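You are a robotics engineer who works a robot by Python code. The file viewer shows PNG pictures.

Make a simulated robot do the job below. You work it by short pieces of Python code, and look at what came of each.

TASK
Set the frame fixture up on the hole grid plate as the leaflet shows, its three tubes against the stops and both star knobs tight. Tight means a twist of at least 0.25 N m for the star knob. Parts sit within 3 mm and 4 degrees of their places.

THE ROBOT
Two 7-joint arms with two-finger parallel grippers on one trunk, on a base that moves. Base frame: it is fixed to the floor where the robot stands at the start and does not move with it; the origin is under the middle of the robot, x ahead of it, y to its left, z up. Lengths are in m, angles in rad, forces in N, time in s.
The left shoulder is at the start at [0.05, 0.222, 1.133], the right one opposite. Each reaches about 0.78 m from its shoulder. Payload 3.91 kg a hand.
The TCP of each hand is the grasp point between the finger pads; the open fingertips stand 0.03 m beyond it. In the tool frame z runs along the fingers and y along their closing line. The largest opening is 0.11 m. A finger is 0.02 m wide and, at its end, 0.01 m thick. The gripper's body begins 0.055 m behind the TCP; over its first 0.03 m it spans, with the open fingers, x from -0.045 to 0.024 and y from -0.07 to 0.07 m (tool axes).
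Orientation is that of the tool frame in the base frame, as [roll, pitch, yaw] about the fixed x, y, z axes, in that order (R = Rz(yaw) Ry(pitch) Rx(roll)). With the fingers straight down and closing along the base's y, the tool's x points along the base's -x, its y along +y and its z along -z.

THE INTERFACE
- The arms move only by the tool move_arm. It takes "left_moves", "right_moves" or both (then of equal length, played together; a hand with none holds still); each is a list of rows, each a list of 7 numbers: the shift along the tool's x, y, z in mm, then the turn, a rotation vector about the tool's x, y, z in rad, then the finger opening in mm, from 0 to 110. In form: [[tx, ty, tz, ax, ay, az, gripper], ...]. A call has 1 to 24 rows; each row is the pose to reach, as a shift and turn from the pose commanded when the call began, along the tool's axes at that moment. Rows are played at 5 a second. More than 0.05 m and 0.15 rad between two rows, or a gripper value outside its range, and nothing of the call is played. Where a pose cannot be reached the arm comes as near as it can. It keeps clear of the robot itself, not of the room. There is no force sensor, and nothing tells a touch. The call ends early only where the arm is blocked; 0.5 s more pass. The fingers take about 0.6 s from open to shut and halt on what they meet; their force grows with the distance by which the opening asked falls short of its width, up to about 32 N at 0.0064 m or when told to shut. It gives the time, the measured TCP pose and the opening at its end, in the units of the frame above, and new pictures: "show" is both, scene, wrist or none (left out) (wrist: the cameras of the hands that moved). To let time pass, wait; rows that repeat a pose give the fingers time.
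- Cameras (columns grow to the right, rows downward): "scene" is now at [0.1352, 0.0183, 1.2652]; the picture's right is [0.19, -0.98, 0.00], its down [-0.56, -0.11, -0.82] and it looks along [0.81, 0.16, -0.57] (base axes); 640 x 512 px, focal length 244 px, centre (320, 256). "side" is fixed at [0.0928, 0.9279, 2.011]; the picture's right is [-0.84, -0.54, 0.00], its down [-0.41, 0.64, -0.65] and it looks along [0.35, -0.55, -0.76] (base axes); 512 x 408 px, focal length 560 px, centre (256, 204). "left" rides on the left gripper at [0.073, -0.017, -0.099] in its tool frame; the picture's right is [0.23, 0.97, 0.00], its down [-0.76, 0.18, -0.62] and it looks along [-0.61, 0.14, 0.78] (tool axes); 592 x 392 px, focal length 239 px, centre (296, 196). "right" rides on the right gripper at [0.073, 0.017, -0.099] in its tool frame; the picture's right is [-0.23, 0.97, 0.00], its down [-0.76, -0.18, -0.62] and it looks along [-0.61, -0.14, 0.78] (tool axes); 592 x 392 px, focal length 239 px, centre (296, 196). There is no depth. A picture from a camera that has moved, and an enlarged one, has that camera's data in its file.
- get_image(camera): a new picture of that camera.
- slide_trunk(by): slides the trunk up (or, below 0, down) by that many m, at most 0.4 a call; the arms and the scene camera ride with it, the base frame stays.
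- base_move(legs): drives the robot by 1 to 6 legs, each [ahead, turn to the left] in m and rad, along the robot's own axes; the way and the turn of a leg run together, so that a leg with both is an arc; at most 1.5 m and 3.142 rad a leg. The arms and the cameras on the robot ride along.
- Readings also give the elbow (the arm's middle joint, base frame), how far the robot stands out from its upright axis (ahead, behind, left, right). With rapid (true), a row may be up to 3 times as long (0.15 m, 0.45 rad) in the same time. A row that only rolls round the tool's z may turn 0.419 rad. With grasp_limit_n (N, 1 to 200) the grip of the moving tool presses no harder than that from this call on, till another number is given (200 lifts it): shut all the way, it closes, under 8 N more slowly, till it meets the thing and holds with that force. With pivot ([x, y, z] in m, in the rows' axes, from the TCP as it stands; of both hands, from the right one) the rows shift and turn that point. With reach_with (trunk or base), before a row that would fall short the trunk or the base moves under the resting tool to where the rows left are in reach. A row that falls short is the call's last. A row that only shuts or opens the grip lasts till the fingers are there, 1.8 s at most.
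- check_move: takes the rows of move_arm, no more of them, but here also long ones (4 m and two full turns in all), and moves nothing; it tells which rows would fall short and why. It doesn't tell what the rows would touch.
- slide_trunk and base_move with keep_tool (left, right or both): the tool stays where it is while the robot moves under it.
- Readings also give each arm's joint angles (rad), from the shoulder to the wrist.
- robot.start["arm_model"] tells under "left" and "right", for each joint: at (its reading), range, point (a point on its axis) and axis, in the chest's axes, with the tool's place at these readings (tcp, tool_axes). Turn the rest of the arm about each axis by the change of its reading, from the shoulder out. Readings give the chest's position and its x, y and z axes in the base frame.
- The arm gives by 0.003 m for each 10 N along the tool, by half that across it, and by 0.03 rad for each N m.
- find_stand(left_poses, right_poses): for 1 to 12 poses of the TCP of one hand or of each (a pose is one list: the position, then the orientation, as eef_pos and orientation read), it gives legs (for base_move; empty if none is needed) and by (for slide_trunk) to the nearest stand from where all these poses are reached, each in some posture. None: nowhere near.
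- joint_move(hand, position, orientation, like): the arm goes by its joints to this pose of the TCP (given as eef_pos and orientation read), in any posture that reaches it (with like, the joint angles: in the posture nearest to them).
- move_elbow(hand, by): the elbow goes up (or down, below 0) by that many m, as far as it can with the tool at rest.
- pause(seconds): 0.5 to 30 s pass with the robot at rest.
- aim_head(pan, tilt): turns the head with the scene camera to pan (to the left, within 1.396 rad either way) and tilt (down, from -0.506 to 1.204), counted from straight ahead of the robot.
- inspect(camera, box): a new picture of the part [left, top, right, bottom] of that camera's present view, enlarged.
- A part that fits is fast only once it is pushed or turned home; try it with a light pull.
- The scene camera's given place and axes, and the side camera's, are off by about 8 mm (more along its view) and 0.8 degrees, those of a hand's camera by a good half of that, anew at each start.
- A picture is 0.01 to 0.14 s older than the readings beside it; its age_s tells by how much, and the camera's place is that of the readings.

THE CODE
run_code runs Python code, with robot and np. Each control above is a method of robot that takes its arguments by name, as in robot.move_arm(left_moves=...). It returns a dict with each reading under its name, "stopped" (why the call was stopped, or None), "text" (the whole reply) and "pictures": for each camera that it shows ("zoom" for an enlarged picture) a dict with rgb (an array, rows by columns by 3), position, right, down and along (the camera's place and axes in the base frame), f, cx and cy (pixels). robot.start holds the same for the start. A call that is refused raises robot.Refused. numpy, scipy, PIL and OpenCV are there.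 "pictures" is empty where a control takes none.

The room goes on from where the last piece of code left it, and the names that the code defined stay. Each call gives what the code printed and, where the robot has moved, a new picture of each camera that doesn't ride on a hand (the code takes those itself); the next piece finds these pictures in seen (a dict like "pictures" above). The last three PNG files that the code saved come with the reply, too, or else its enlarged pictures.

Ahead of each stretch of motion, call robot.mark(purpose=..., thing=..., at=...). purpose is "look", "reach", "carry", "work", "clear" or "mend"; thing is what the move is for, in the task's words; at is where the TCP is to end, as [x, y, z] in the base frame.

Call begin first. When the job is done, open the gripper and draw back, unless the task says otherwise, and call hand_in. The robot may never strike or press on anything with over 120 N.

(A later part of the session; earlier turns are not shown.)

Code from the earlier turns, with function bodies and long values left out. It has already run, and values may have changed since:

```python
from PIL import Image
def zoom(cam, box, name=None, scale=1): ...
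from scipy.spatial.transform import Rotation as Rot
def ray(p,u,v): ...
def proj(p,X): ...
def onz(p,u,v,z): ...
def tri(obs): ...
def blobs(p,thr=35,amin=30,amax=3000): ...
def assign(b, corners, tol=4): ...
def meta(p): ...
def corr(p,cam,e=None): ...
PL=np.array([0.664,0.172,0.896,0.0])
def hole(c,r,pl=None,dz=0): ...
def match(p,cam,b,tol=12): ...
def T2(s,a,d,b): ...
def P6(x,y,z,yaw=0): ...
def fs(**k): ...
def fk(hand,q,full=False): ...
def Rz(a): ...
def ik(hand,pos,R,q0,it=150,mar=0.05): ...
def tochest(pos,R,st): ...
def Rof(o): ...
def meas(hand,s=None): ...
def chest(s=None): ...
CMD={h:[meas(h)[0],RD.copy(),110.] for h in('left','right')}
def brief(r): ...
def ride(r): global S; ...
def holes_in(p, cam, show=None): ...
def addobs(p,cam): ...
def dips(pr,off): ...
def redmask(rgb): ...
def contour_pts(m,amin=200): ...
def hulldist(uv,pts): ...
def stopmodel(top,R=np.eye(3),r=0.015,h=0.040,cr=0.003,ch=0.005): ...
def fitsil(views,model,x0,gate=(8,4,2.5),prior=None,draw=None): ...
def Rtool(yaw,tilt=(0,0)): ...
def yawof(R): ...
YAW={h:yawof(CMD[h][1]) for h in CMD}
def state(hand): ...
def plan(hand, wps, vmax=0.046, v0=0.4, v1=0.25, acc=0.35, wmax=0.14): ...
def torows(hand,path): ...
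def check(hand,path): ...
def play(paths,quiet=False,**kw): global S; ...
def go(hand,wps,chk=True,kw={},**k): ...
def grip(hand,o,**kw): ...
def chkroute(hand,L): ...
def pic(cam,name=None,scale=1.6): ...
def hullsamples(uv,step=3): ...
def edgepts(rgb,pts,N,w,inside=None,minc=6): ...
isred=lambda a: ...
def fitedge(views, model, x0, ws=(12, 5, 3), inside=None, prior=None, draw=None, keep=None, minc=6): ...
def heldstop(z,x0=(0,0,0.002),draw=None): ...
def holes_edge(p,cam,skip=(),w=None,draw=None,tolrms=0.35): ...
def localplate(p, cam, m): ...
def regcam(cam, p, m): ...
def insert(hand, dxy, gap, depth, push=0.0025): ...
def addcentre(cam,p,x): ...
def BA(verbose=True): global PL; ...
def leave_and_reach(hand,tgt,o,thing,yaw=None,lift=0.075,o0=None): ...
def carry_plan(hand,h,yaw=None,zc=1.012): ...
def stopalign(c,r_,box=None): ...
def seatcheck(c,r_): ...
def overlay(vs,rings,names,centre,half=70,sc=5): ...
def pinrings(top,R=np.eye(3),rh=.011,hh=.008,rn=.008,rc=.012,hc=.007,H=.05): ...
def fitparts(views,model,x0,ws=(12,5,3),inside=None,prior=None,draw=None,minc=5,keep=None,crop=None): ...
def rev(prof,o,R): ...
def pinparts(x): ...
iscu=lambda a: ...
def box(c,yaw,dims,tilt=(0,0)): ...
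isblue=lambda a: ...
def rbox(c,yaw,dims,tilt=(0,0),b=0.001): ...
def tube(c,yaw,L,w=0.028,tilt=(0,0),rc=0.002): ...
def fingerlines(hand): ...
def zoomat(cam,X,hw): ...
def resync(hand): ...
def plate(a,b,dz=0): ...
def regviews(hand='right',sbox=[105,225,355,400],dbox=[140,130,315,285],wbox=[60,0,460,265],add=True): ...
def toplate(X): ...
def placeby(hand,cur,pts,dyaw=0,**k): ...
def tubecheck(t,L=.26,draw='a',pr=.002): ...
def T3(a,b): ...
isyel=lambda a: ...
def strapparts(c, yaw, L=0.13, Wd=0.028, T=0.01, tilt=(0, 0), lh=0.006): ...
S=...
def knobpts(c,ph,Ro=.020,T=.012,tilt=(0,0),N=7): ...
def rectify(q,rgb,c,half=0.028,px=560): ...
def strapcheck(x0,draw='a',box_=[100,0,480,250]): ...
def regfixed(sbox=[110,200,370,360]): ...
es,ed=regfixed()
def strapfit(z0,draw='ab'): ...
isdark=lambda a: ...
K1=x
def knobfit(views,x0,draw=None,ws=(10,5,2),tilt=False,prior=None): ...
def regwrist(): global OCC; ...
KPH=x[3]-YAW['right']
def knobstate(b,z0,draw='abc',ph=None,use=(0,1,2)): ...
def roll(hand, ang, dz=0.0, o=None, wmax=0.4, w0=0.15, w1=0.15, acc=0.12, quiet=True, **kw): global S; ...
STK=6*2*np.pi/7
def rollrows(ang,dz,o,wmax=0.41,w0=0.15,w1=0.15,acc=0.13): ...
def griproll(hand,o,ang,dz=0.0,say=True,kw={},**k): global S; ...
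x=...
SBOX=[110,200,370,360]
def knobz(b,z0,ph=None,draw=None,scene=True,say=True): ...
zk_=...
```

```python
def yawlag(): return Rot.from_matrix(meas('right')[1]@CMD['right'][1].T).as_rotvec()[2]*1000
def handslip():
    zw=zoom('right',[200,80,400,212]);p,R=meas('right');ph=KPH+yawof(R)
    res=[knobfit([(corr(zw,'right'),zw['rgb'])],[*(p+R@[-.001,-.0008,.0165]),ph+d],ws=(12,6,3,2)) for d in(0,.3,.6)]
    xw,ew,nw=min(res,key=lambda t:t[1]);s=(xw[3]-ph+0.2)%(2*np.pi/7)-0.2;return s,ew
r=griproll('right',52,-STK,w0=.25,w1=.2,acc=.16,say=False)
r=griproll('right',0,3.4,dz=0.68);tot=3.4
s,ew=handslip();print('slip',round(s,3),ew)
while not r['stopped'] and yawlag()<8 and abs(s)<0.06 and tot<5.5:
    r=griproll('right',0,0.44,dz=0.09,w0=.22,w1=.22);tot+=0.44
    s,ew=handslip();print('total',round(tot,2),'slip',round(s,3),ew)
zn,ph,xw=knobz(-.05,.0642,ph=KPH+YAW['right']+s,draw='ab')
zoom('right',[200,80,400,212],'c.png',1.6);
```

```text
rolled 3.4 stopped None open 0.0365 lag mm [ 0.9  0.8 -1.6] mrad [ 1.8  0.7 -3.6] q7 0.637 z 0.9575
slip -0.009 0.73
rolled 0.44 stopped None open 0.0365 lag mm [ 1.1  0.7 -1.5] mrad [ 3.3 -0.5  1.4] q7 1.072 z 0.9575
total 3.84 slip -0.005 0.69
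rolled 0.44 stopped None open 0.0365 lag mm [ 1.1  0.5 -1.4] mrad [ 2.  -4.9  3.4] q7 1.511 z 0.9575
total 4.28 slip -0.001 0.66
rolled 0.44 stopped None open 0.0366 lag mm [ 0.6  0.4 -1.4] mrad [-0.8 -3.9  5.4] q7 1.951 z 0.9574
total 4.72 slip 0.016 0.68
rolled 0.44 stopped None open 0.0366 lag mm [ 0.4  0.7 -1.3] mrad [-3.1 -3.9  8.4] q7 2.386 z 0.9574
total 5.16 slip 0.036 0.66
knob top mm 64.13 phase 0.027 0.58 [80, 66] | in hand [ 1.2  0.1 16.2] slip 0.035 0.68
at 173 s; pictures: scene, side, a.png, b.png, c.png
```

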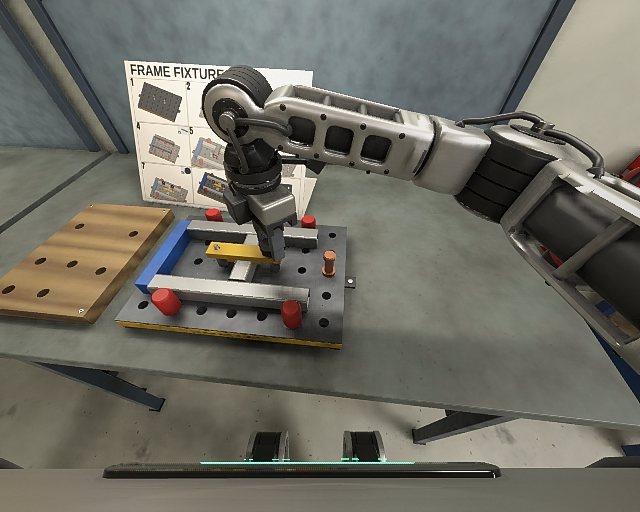

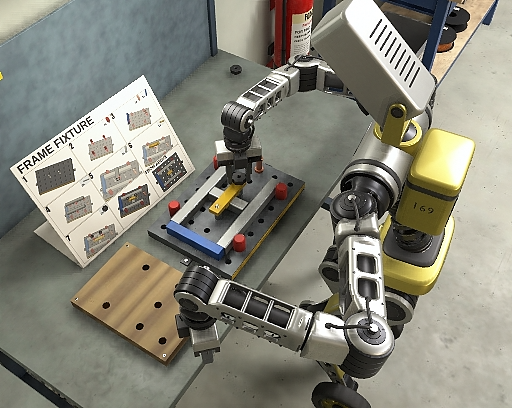

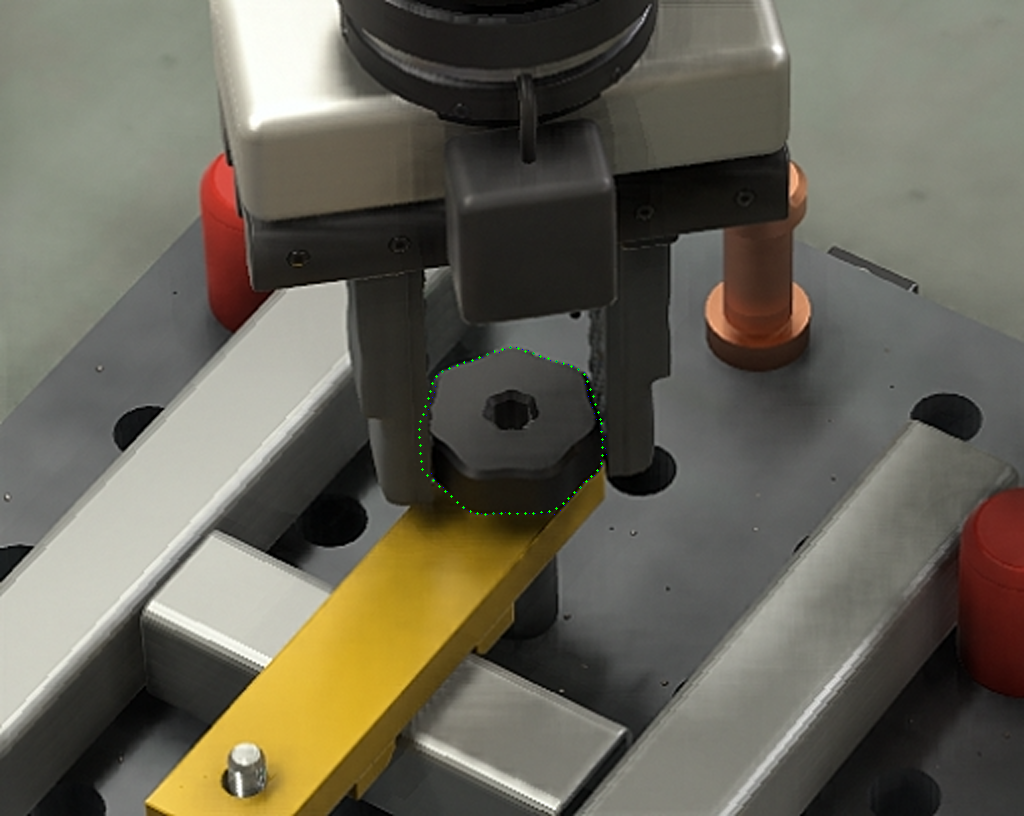

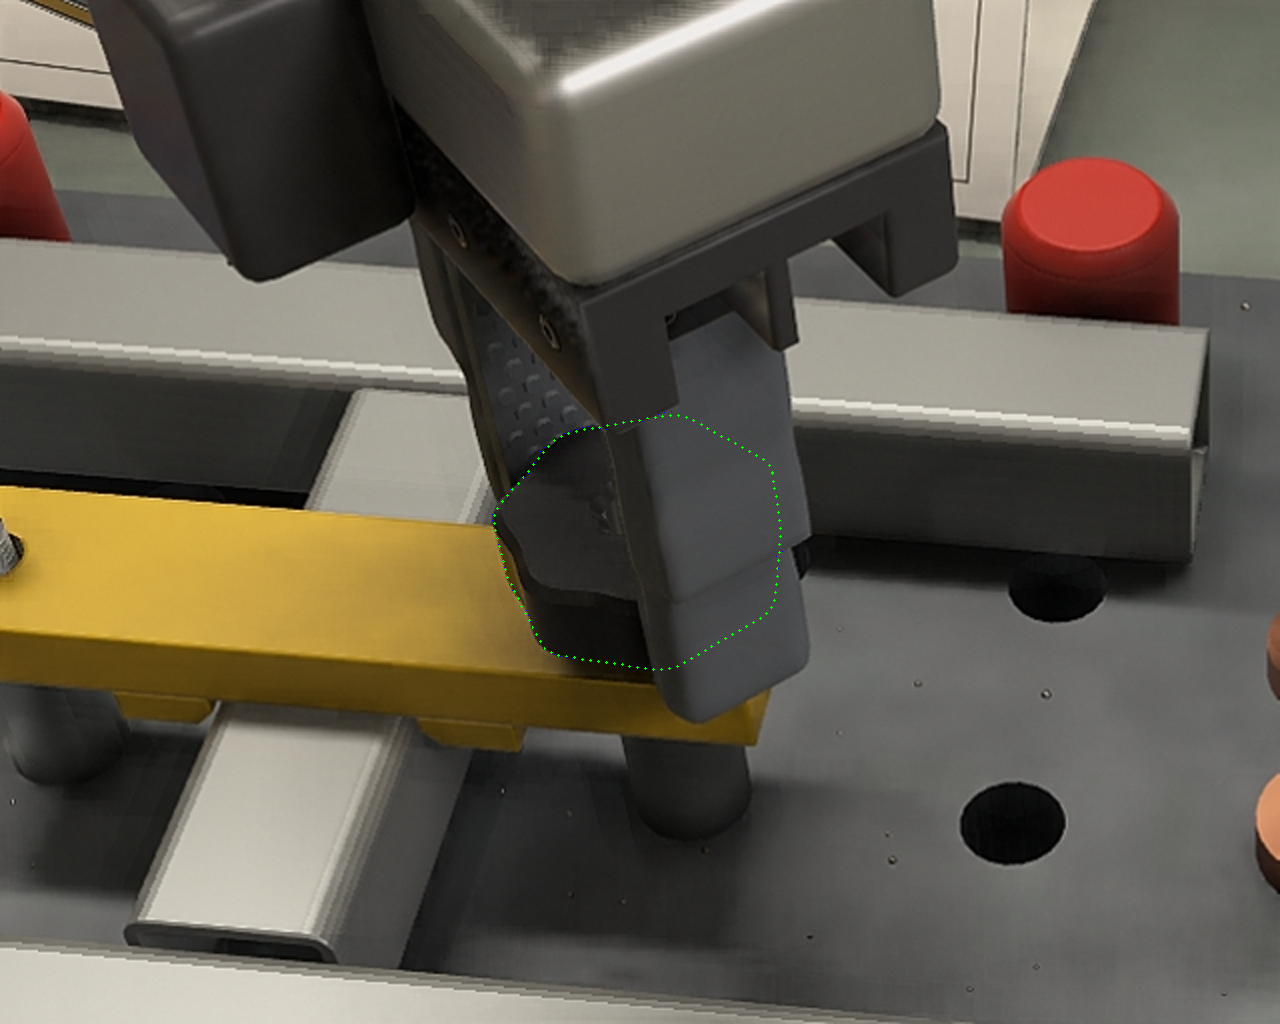

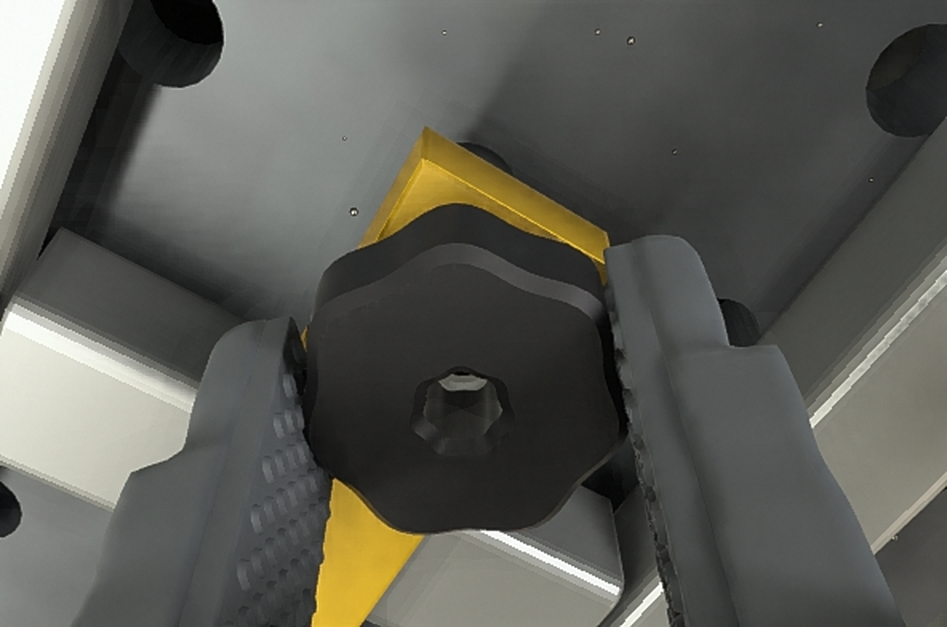

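```python
r=griproll('right',0,0.5,dz=0.05,w0=.17,w1=.17,kw=dict(grasp_limit_n=32));tot+=0.5
s,ew=handslip();print('total',round(tot,2),'slip',round(s,3),ew);print(r['text'])
zn,ph,xw=knobz(-.05,.064,ph=KPH+YAW['right']+s)
x=strapfit(.042,'ab')
```

```text
rolled 0.5 stopped None open 0.0362 lag mm [ 0.5  0.7 -1.3] mrad [ 0.3 -4.7 16.4] q7 2.873 z 0.9574
total 5.66 slip 0.049 0.59
time: 173.8
left_eef_pos: [0.44, 0.5696, 1.0192]
left_orientation: [-3.141, 0.001, -2.336]
left_opening: 0.0459
left_joint angles: [1.335, 2.028, -1.161, 1.878, -1.408, 1.724, -2.56]
left_elbow: [0.165, 0.4861, 1.1609]
right_eef_pos: [0.6649, 0.1181, 0.9574]
right_orientation: [-3.137, -0.001, -1.302]
right_opening: 0.0362
right_joint angles: [1.456, 0.003, -1.372, 1.494, -1.707, 1.758, 2.873]
right_elbow: [0.6461, -0.1675, 1.0957]
right joints allow a turn about the tool's z of: [0.175, -5.76]
trunk travel left (down, up): [-0.371, 0.111]
robot x, y, heading: [0.2769, -0.0022, 0.109]
stands out: [0.455, 0.293, 0.608, 0.293]
chest position: [0.2795, -0.0004, 1.1263]
chest axes: [[0.9943, 0.1063, -0.0001], [-0.1063, 0.9943, 0.0001], [0.0001, -0.0001, 1.0]]
head pan, tilt: [0.0, 0.848]
knob top mm 64.25 phase 0.015 0.55 [85, 83] | in hand [ 0.8 -0.  15.1] slip 0.05 0.6
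0.14 [(0, 0, 310), (1, 0, 209)] plate mm [ 0.95  0.07 42.06] yaw err -0.0016 tilt [0.0005 0.0028]
at 174 s; pictures: scene, side, a.png, b.png
```

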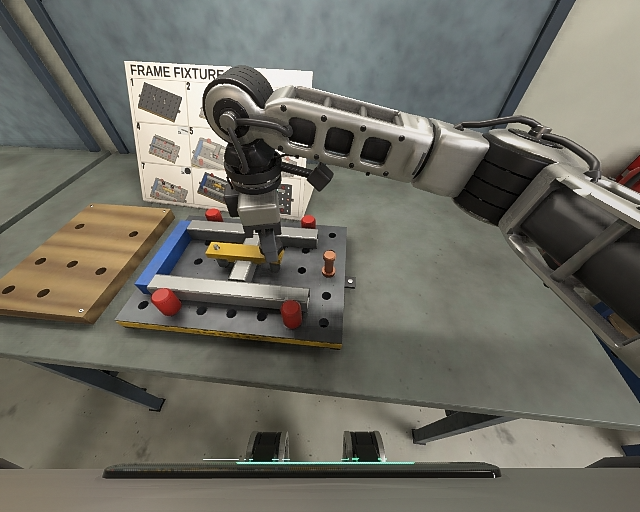

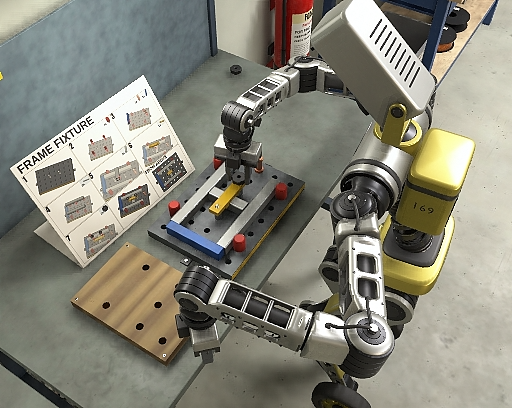

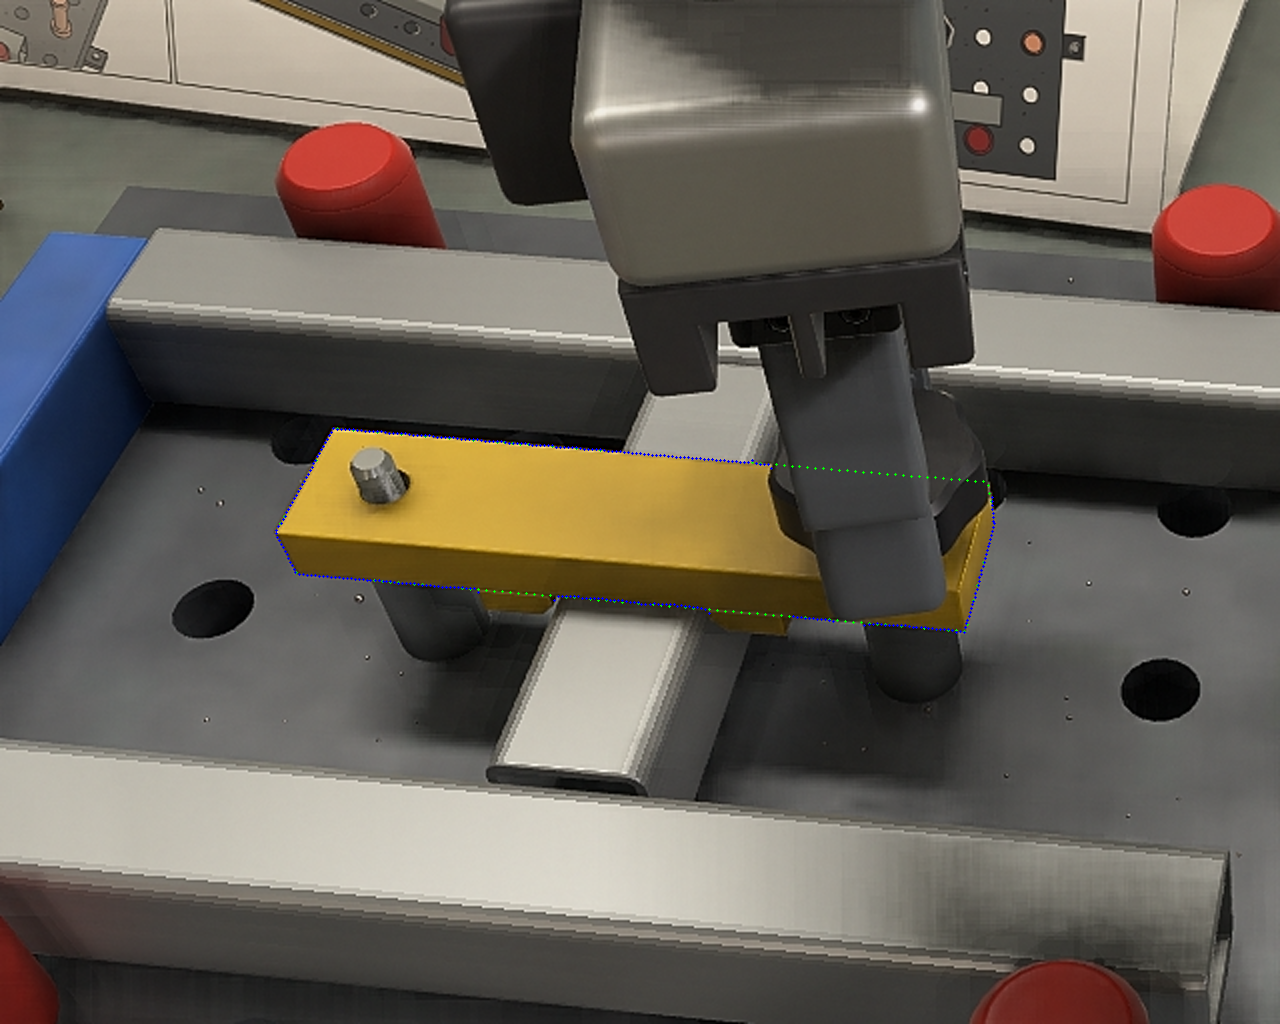

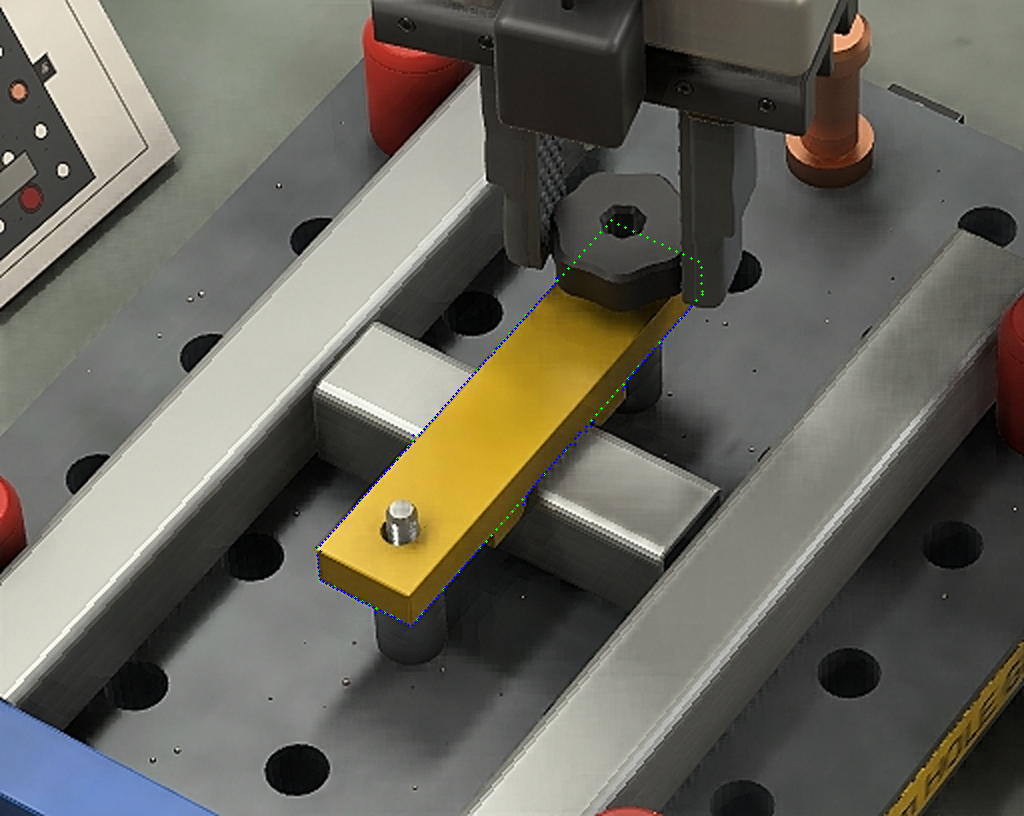

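```python
import inspect as _i
print(state('right'),state('left'),YAW,K1)
print({k:v for k,v in S.items() if k not in('pictures','text')})
```

```text
[ 0.6644  0.1174  0.9587 -4.46   -0.0001 -0.      0.    ] [ 0.4402  0.5695  1.02    0.8065 -0.0001 -0.0001 46.    ] {'left': np.float64(0.8065445705561198), 'right': np.float64(-4.459999999999999)} [ 0.6015 -0.1659  0.8733  0.4067  0.0199  0.013 ]
{'stopped': None, 'time': 173.8, 'left_eef_pos': [0.44, 0.5696, 1.0192], 'left_orientation': [-3.141, 0.001, -2.336], 'left_opening': 0.0459, 'left_joint angles': [1.335, 2.028, -1.161, 1.878, -1.408, 1.724, -2.56], 'left_elbow': [0.165, 0.4861, 1.1609], 'right_eef_pos': [0.6649, 0.1181, 0.9574], 'right_orientation': [-3.137, -0.001, -1.302], 'right_opening': 0.0362, 'right_joint angles': [1.456, 0.003, -1.372, 1.494, -1.707, 1.758, 2.873], 'right_elbow': [0.6461, -0.1675, 1.0957], "right joints allow a turn about the tool's z of": [0.175, -5.76], 'trunk travel left (down, up)': [-0.371, 0.111], 'robot x, y, heading': [0.2769, -0.0022, 0.109], 'stands out': [0.455, 0.293, 0.608, 0.293], 'chest position': [0.2795, -0.0004, 1.1263], 'chest axes': [[0.9943, 0.1063, -0.0001], [-0.1063, 0.9943, 0.0001], [0.0001, -0.0001, 1.0]], 'head pan, tilt': [0.0, 0.848]}
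at 174 s; pictures: none, as the robot has not moved
```

```python
pic('scene','a.png');pic('side','b.png');pic('right','c.png')
```

```text
at 174 s; pictures: a.png, b.png, c.png
```

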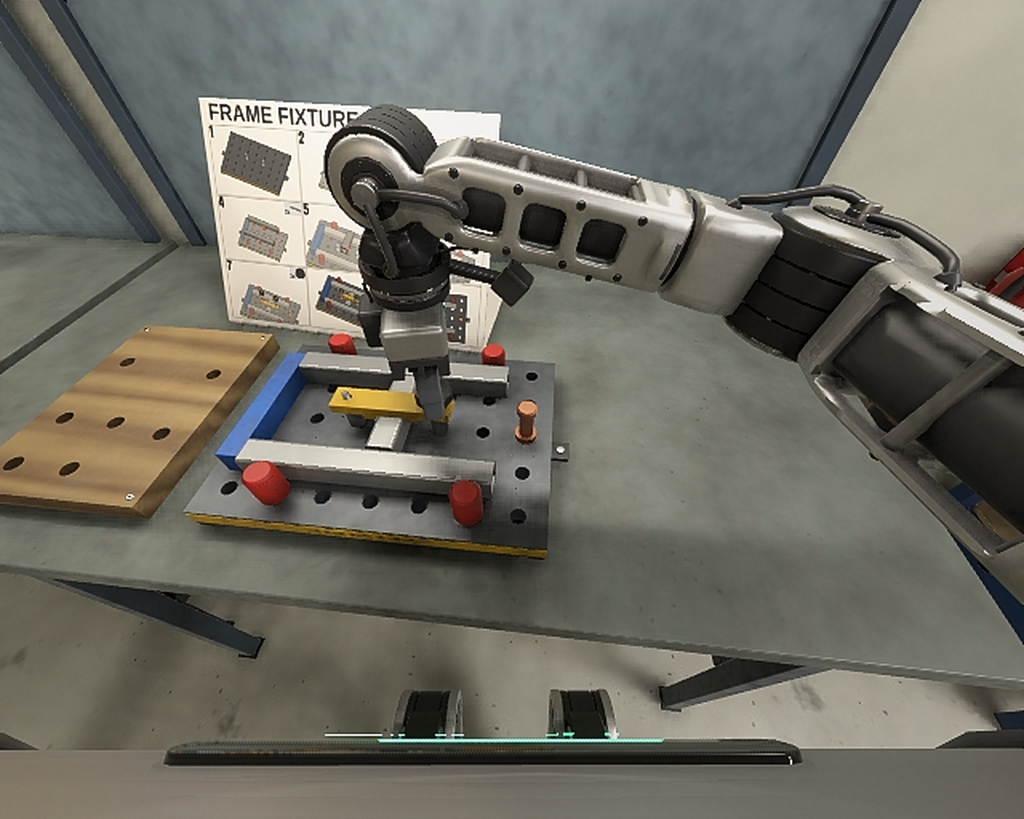

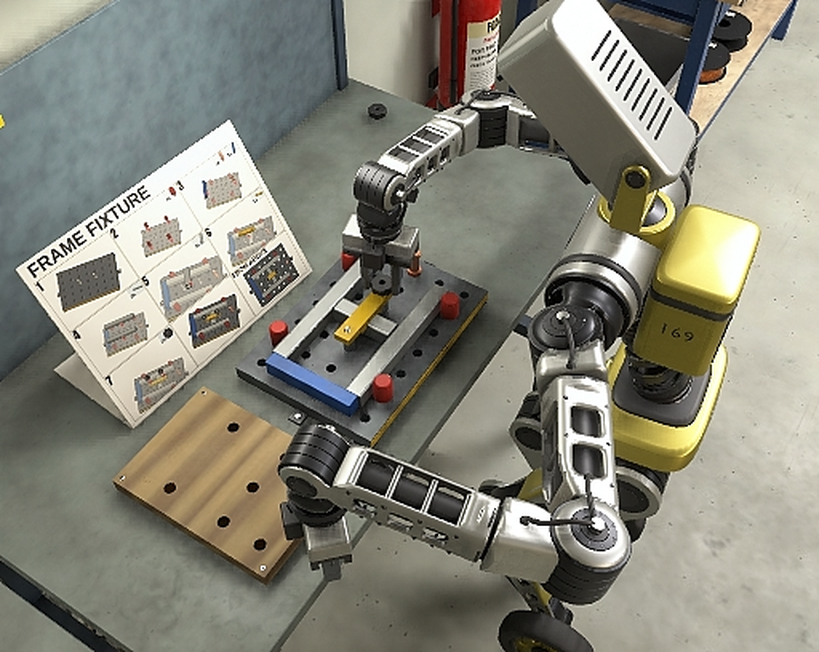

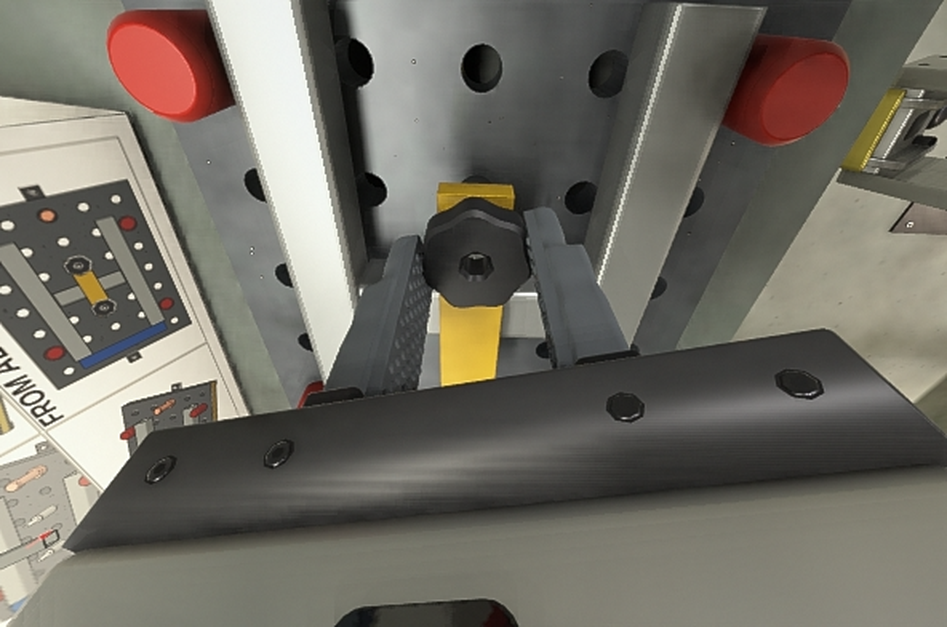

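```python
print(es,ed)
z=zoomat('side',[0.986,-0.343,0.8735],24);q=corr(z,'side',ed)
res=[]
for ph in np.arange(0,0.89,0.15):
    x,e,n=fitedge([(q,z['rgb'])],lambda x:knobpts([x[0],x[1],0.8735],x[2],K1[4],K1[5]),[0.986,-0.343,ph],ws=(20,10,5,2),minc=4)
    res.append((e,x));print(x.round(4),e,n)
x=min(res,key=lambda t:t[0])[1]
x,e,n=fitedge([(q,z['rgb'])],lambda x:knobpts([x[0],x[1],0.8735],x[2],K1[4],K1[5]),x,ws=(5,2),minc=4,draw='a');K2=np.array([x[0],x[1],0.8735,x[2]]);print(K2)
print([round(K2[3]+k*np.pi/7-np.pi/2,3) for k in range(-4,5)])
q0=np.array(S['right_joint angles']);q0[6]=0
for hd in(0.107,0.5,0.867):
  for P,yw in(((0.80,-0.15,1.0),-1.5),((0.83,-0.2,1.0),-1.5),((0.986,-0.343,0.93),-0.9),((0.986,-0.343,0.8895),-0.9),((0.986,-0.343,0.8895),-0.5)):
    pc,Rc=tochest(P,Rtool(yw),[0.2795,0,hd,1.1263]);qq,er=ik('right',pc,Rc,q0);print(hd,P,yw,qq.round(2),round(er,4))
```

```text
[ 0.0043  0.0111 -0.0098 -0.0007  0.0078 -0.0043] [ 0.0006  0.0026 -0.0033 -0.0065  0.0021  0.0035]
[ 0.9867 -0.3423  0.314 ] 0.26 [120]
[ 0.9867 -0.3423  0.314 ] 0.26 [120]
[ 0.9867 -0.3423  0.314 ] 0.25 [120]
[ 0.9867 -0.3423  0.3144] 0.26 [120]
[ 0.9867 -0.3423  0.314 ] 0.26 [120]
[ 0.9867 -0.3423  1.2116] 0.26 [120]
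[ 0.9867 -0.3423  0.8735  0.314 ]
[np.float64(-3.052), np.float64(-2.603), np.float64(-2.154), np.float64(-1.706), np.float64(-1.257), np.float64(-0.808), np.float64(-0.359), np.float64(0.09), np.float64(0.538)]
0.107 (0.8, -0.15, 1.0) -1.5 [ 1.51  0.67 -1.26  1.5  -1.64  1.83 -0.73] 0.0
0.107 (0.83, -0.2, 1.0) -1.5 [ 1.52  0.72 -1.27  1.35 -1.67  1.82 -0.92] 0.0
0.107 (0.986, -0.343, 0.93) -0.9 [ 1.55  0.35 -1.38  0.1  -1.77  1.52 -2.39] 0.0547
0.107 (0.986, -0.343, 0.8895) -0.9 [ 1.48  0.35 -1.4   0.1  -1.73  1.46 -2.39] 0.0566
0.107 (0.986, -0.343, 0.8895) -0.5 [ 1.48  0.35 -1.41  0.08 -1.72  1.46 -2.8 ] 0.057
0.5 (0.8, -0.15, 1.0) -1.5 [ 1.37  1.34 -1.12  1.89 -1.54  1.82 -0.6 ] 0.0
0.5 (0.83, -0.2, 1.0) -1.5 [ 1.36  1.41 -1.13  1.75 -1.56  1.81 -0.8 ] 0.0001
0.5 (0.986, -0.343, 0.93) -0.9 [ 1.47  0.99 -1.26  0.4  -1.8   1.61 -2.35] 0.0001
0.5 (0.986, -0.343, 0.8895) -0.9 [ 1.39  0.96 -1.3   0.34 -1.72  1.52 -2.37] 0.0
0.5 (0.986, -0.343, 0.8895) -0.5 [ 1.39  0.96 -1.31  0.34 -1.71  1.51 -2.77] 0.0002
0.867 (0.8, -0.15, 1.0) -1.5 [ 1.29  2.06 -1.17  2.09 -1.38  1.63 -0.71] 0.0
0.867 (0.83, -0.2, 1.0) -1.5 [ 1.29  2.1  -1.21  1.93 -1.4   1.62 -0.92] 0.0
0.867 (0.986, -0.343, 0.93) -0.9 [ 1.22  1.69 -1.35  0.77 -1.45  1.51 -2.29] 0.0
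0.867 (0.986, -0.343, 0.8895) -0.9 [ 1.2   1.66 -1.53  0.75 -1.31  1.38 -2.31] 0.0
0.867 (0.986, -0.343, 0.8895) -0.5 [ 1.21  1.66 -1.54  0.75 -1.31  1.38 -2.71] 0.0001
at 174 s; pictures: a.png
```

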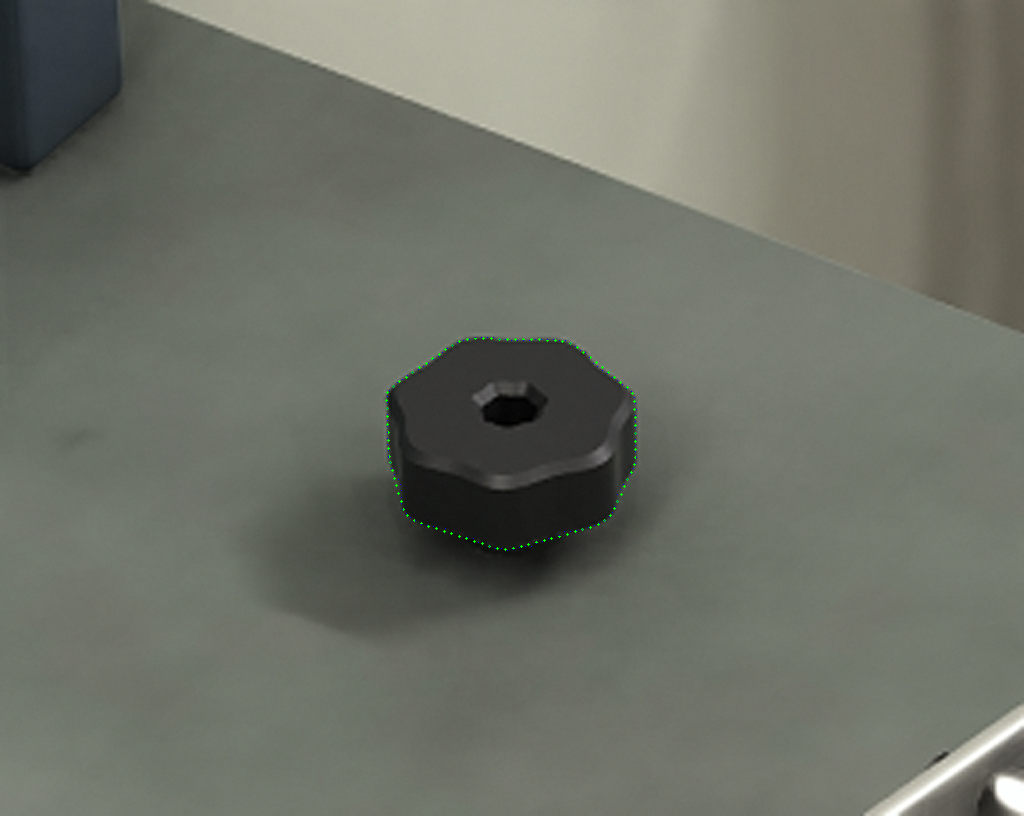

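```python
robot.mark(purpose='clear',thing='first star knob',at=[0.6644,0.1174,1.0])
print('lag gripping',yawlag())
grip('right',54,quiet=True,grasp_limit_n=200);print('lag open',yawlag(),S['right_opening'])
robot.mark(purpose='reach',thing='second star knob',at=[0.82,-0.19,1.0])
p0=CMD['right'][0].copy()
w=[dict(p=[p0[0],p0[1],1.005],yaw=-4.2,r=0.022),dict(p=[0.82,-0.19,1.0],yaw=-1.4,o=58)]
pth=plan('right',w,vmax=0.04,wmax=0.28,v0=0.35,v1=0.3);print(np.round(pth,3))
print(check('right',pth))
try: play({'right':pth})
except robot.Refused as e: print('refused',e)
```

```text
lag gripping 16.409847184762665
lag open -2.592525219338445 0.0543
[[ 0.664  0.117  0.972 -4.388 -0.    -0.    54.   ]
 [ 0.666  0.115  0.996 -4.228 -0.    -0.    54.03 ]
 [ 0.677  0.092  1.005 -3.969 -0.    -0.    54.329]
 [ 0.692  0.064  1.004 -3.711 -0.    -0.    54.698]
 [ 0.706  0.035  1.004 -3.453 -0.    -0.    55.067]
 [ 0.72   0.007  1.003 -3.195 -0.    -0.    55.436]
 [ 0.735 -0.021  1.003 -2.937 -0.    -0.    55.805]
 [ 0.749 -0.05   1.002 -2.678 -0.    -0.    56.174]
 [ 0.763 -0.078  1.002 -2.42  -0.    -0.    56.543]
 [ 0.778 -0.106  1.001 -2.162 -0.    -0.    56.912]
 [ 0.792 -0.135  1.001 -1.904 -0.    -0.    57.281]
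 [ 0.806 -0.163  1.    -1.645 -0.    -0.    57.65 ]
 [ 0.816 -0.181  1.    -1.477 -0.    -0.    57.889]
 [ 0.82  -0.19   1.    -1.4   -0.    -0.    58.   ]]
14 rows: every row is in reach
True
refused row 2 steps farther than a row can; nothing moved
at 174 s; pictures: scene, side
```

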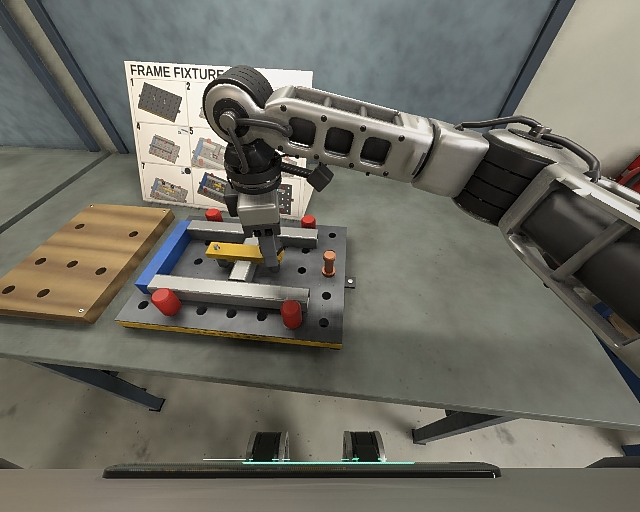

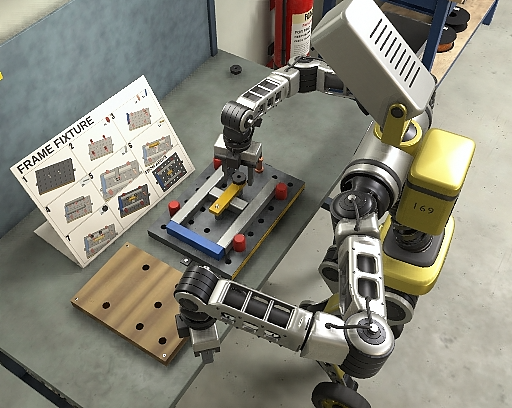

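```python
w=[dict(p=[p0[0],p0[1],1.005],yaw=-4.15,r=0.022),dict(p=[0.82,-0.19,1.0],yaw=-1.55,o=58)]
pth=plan('right',w,vmax=0.04,wmax=0.147,v0=0.5,v1=0.4);print(np.round(pth[:6],3),len(pth))
play({'right':pth})
pic('right','c.png')
```

```text
[[ 0.664  0.117  0.969 -4.389 -0.    -0.    54.   ]
 [ 0.664  0.117  0.987 -4.268 -0.    -0.    54.   ]
 [ 0.666  0.113  1.003 -4.126 -0.    -0.    54.052]
 [ 0.674  0.098  1.005 -3.984 -0.    -0.    54.255]
 [ 0.683  0.081  1.004 -3.843 -0.    -0.    54.473]
 [ 0.691  0.064  1.004 -3.701 -0.    -0.    54.691]] 22
t 179.5 stopped None
left [0.4399 0.5696 1.0192] yaw 46.16 open 0.0459 meas-cmd [-0.3  0.1 -0.8] [ 0.4 -1.  -1. ] q [1.368, 2.025, -1.192, 1.881, -1.422, 1.728, -2.559]
right [ 0.8203 -0.1908  1.    ] yaw -89.07 open 0.0584 meas-cmd [ 0.3 -0.8  0. ] [ 3.1 -0.5 -4.6] q [1.573, 0.74, -1.379, 1.417, -1.599, 1.759, -0.805]
chest [0.2799, 0.0007, 1.1303] [0.2769, -0.0022, 0.109]
at 180 s; pictures: scene, side, c.png
```

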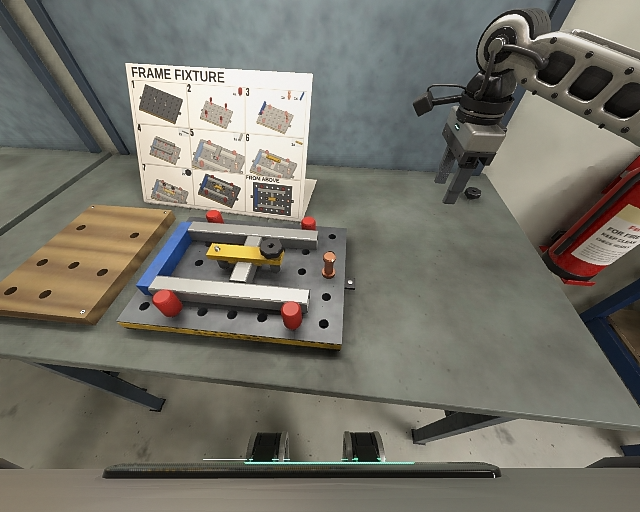

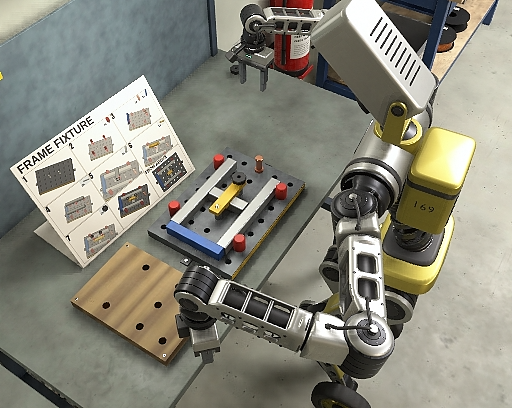

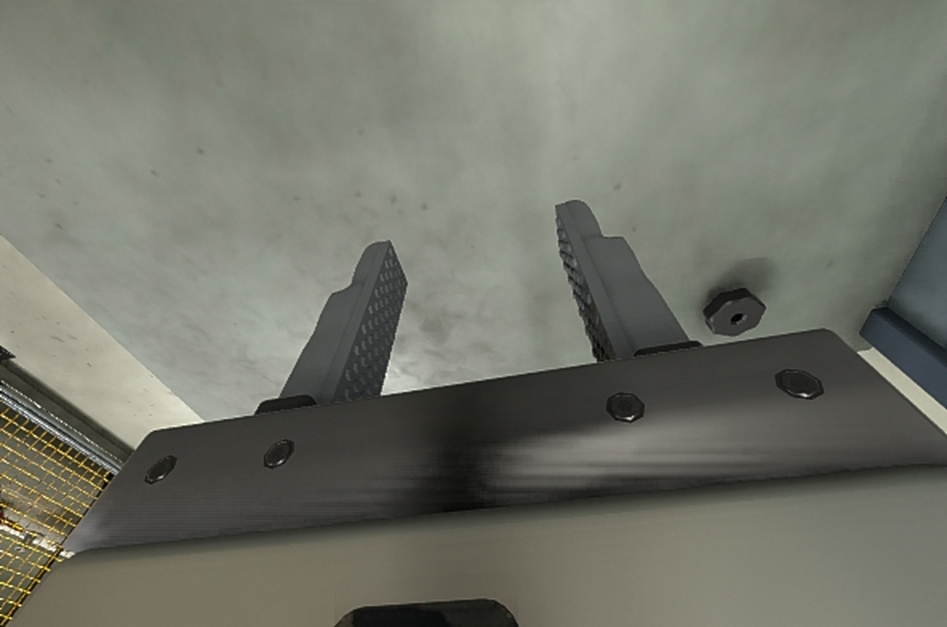

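```python
es,ed=regfixed()
zs=zoom('scene',[190,215,300,303],'a.png');zd=zoomat('side',plate(0,0,.04),40);Image.fromarray(zd['rgb']).save('b.png')
zs3=zoomat('scene',K2[:3],30);zw=zoomat('right',K2[:3],50)
x,e,n=knobfit([(corr(zs3,'scene',es),zs3['rgb']),(corr(zw,'right'),zw['rgb']),(q,z['rgb'])],K2,ws=(25,10,5,2));print(x.round(4),e,n)
zoom('scene',[120,55,320,225],'c.png')
```

```text
scene 9 holes, camera fix [ 0.   0.3  0.1  0.1  0.2 -0.1] rms 0.04
side 11 holes, camera fix [ 0.2  0.2  0.8 -0.  -0.2  0.3] rms 0.22
[ 0.989  -0.3448  0.8716  0.3252] 0.74 [148, 196, 119]
at 180 s; pictures: a.png, b.png, c.png
```

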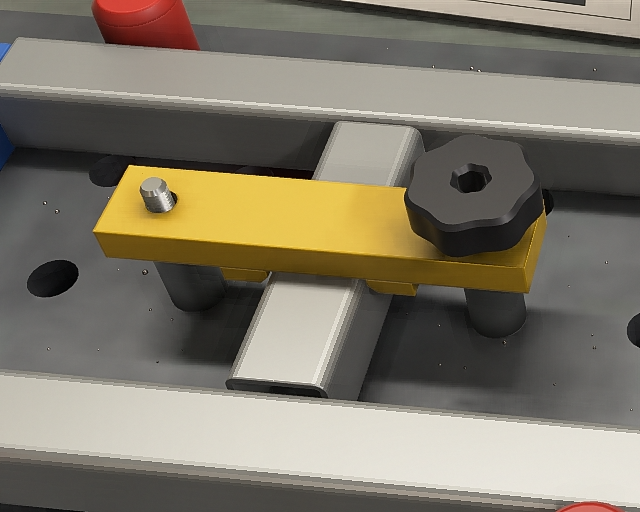

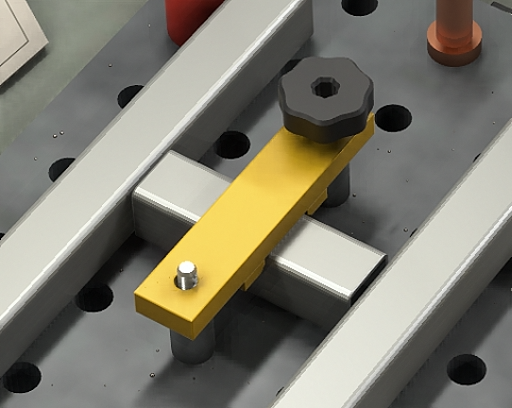

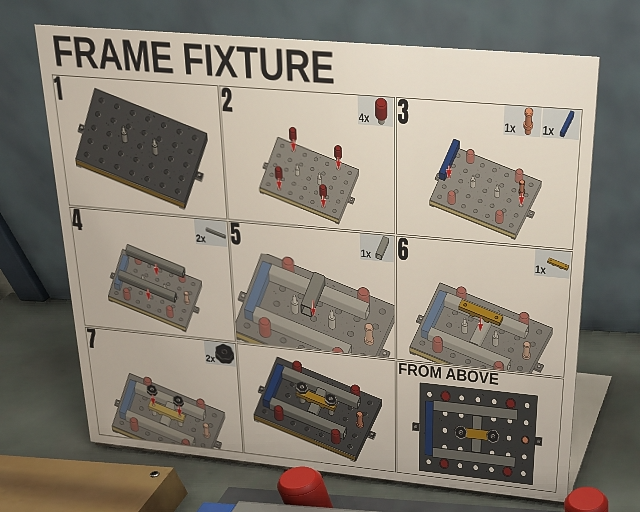

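```python
x=strapfit(.0421,draw=None)
robot.mark(purpose='reach',thing='second star knob',at=[0.82,-0.19,1.0])
keep=[CMD['right'][0].copy(),CMD['right'][1].copy(),CMD['right'][2]];pm0,Rm0=meas('right')
r=robot.base_move(legs=[[0,0.62]],keep_tool='right');ride(r);print(r['text'][:300])
YAW['left']+=0.62;YAW['left']=state('left')[3]
pm1,Rm1=meas('right');CMD['right']=[keep[0]+pm1-pm0,Rm1@Rm0.T@keep[1],keep[2]]
print(state('right'));brief(r)
S=robot.aim_head(pan=-0.6,tilt=0.78)
pic('right','c.png')
```

```text
0.14 [(0, 0, 315), (1, 0, 225)] plate mm [ 0.91  0.11 42.09] yaw err -0.0016 tilt [0.0006 0.0031]
time: 185.3
left_eef_pos: [0.0773, 0.5566, 1.0189]
left_orientation: [-3.138, 0.0, -1.716]
left_opening: 0.0459
left_joint angles: [1.353, 2.03, -1.171, 1.88, -1.412, 1.731, -2.56]
left_elbow: [-0.0948, 0.3299, 1.1595]
right_eef_pos: [0.8208, -0.1888, 0.9997]
right_orientation: [-3.139, 0.002, 1.594
[ 0.8205 -0.188   0.9997 -1.543  -0.0052  0.0031 58.    ]
t 185.3 stopped None
left [0.0773 0.5566 1.0189] yaw 81.68 open 0.0459 meas-cmd [-0.9  0.6  2.7] [-0.5 -3.4 -2.3] q [1.353, 2.03, -1.171, 1.88, -1.412, 1.731, -2.56]
right [ 0.8208 -0.1888  0.9997] yaw -88.67 open 0.0584 meas-cmd [ 0.3 -0.8  0. ] [ 3.1 -0.5 -4.6] q [1.484, 1.824, -1.29, 1.932, -1.478, 1.749, -0.747]
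chest [0.279, 0.0002, 1.1265] [0.2788, 0.0009, 0.729]
at 187 s; pictures: scene, side, c.png
```

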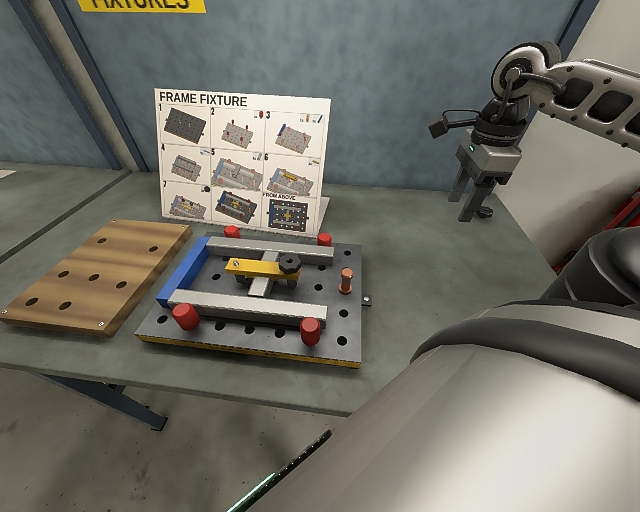

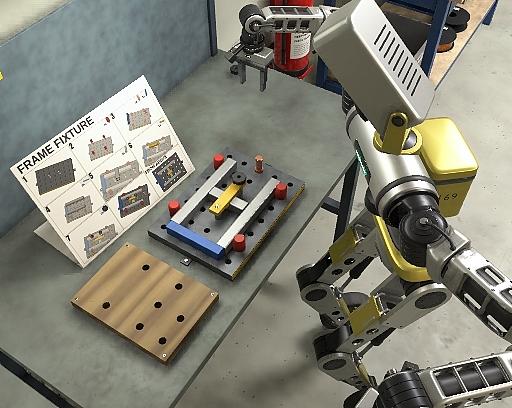

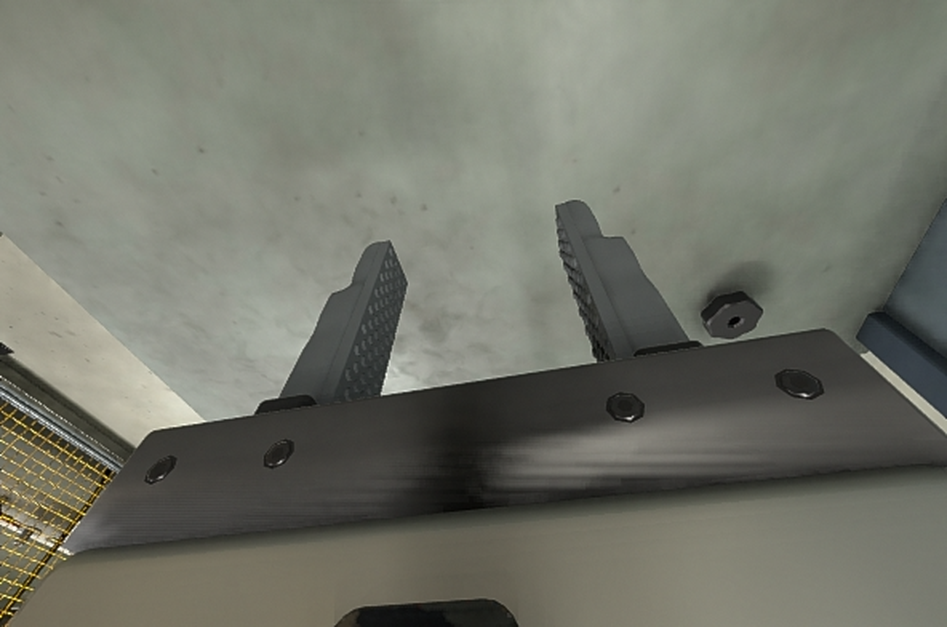

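```python
CMD['right']=[keep[0].copy(),keep[1].copy(),keep[2]]
SBOX=[125,215,385,380]
es,ed=regfixed(SBOX)
yw=K2[3]+np.pi/7-np.pi/2
H=np.array([0.9875,-0.343,0.917])
robot.mark(purpose='reach',thing='second star knob',at=[0.9875,-0.343,0.8895])
go('right',[dict(p=H+[-0.004,0.004,0.03],yaw=yw,r=0.03),dict(p=H)],vmax=0.04,v0=0.35,v1=0.2)
zw=zoom('right',[160,40,440,226]);zs3=zoomat('scene',K2[:3],30)
x,e,n=knobfit([(corr(zw,'right'),zw['rgb'])],K2,draw='a',ws=(20,10,5,2));print('wrist',x.round(4),e,n)
x2,e,n=knobfit([(corr(zw,'right'),zw['rgb']),(corr(zs3,'scene',es),zs3['rgb'])],x,draw='ab',ws=(10,5,2));print('wrist+scene',x2.round(4),e,n)
p,R=meas('right');print('in tool',(R.T@(x[:3]-p)*1000).round(1))
```

```text
scene 9 holes, camera fix [-0.1  0.3  0.1  0.3  0.2  0. ] rms 0.03
side 11 holes, camera fix [ 0.2  0.2  0.8 -0.  -0.2  0.2] rms 0.22
9 rows: every row is in reach
t 189.0 stopped None
left [0.0772 0.5567 1.0189] yaw 81.68 open 0.0459 meas-cmd [-1.   0.7  2.7] [-0.8 -5.4 -2.3] q [1.354, 2.03, -1.171, 1.88, -1.412, 1.731, -2.56]
right [ 0.9881 -0.3419  0.9157] yaw -46.27 open 0.0584 meas-cmd [ 0.6  1.1 -1.3] [1.9 3.9 0.4] q [1.3, 1.443, -1.319, 0.691, -1.578, 1.538, -2.363]
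chest [0.279, 0.0002, 1.1265] [0.2788, 0.0009, 0.729]
wrist [ 0.9874 -0.3439  0.8721  0.3146] 0.34 [136]
wrist+scene [ 0.9873 -0.3437  0.8726  0.3135] 0.31 [137, 144]
in tool [-1.1 -1.8 43.6]
at 189 s; pictures: scene, side, a.png, b.png
```

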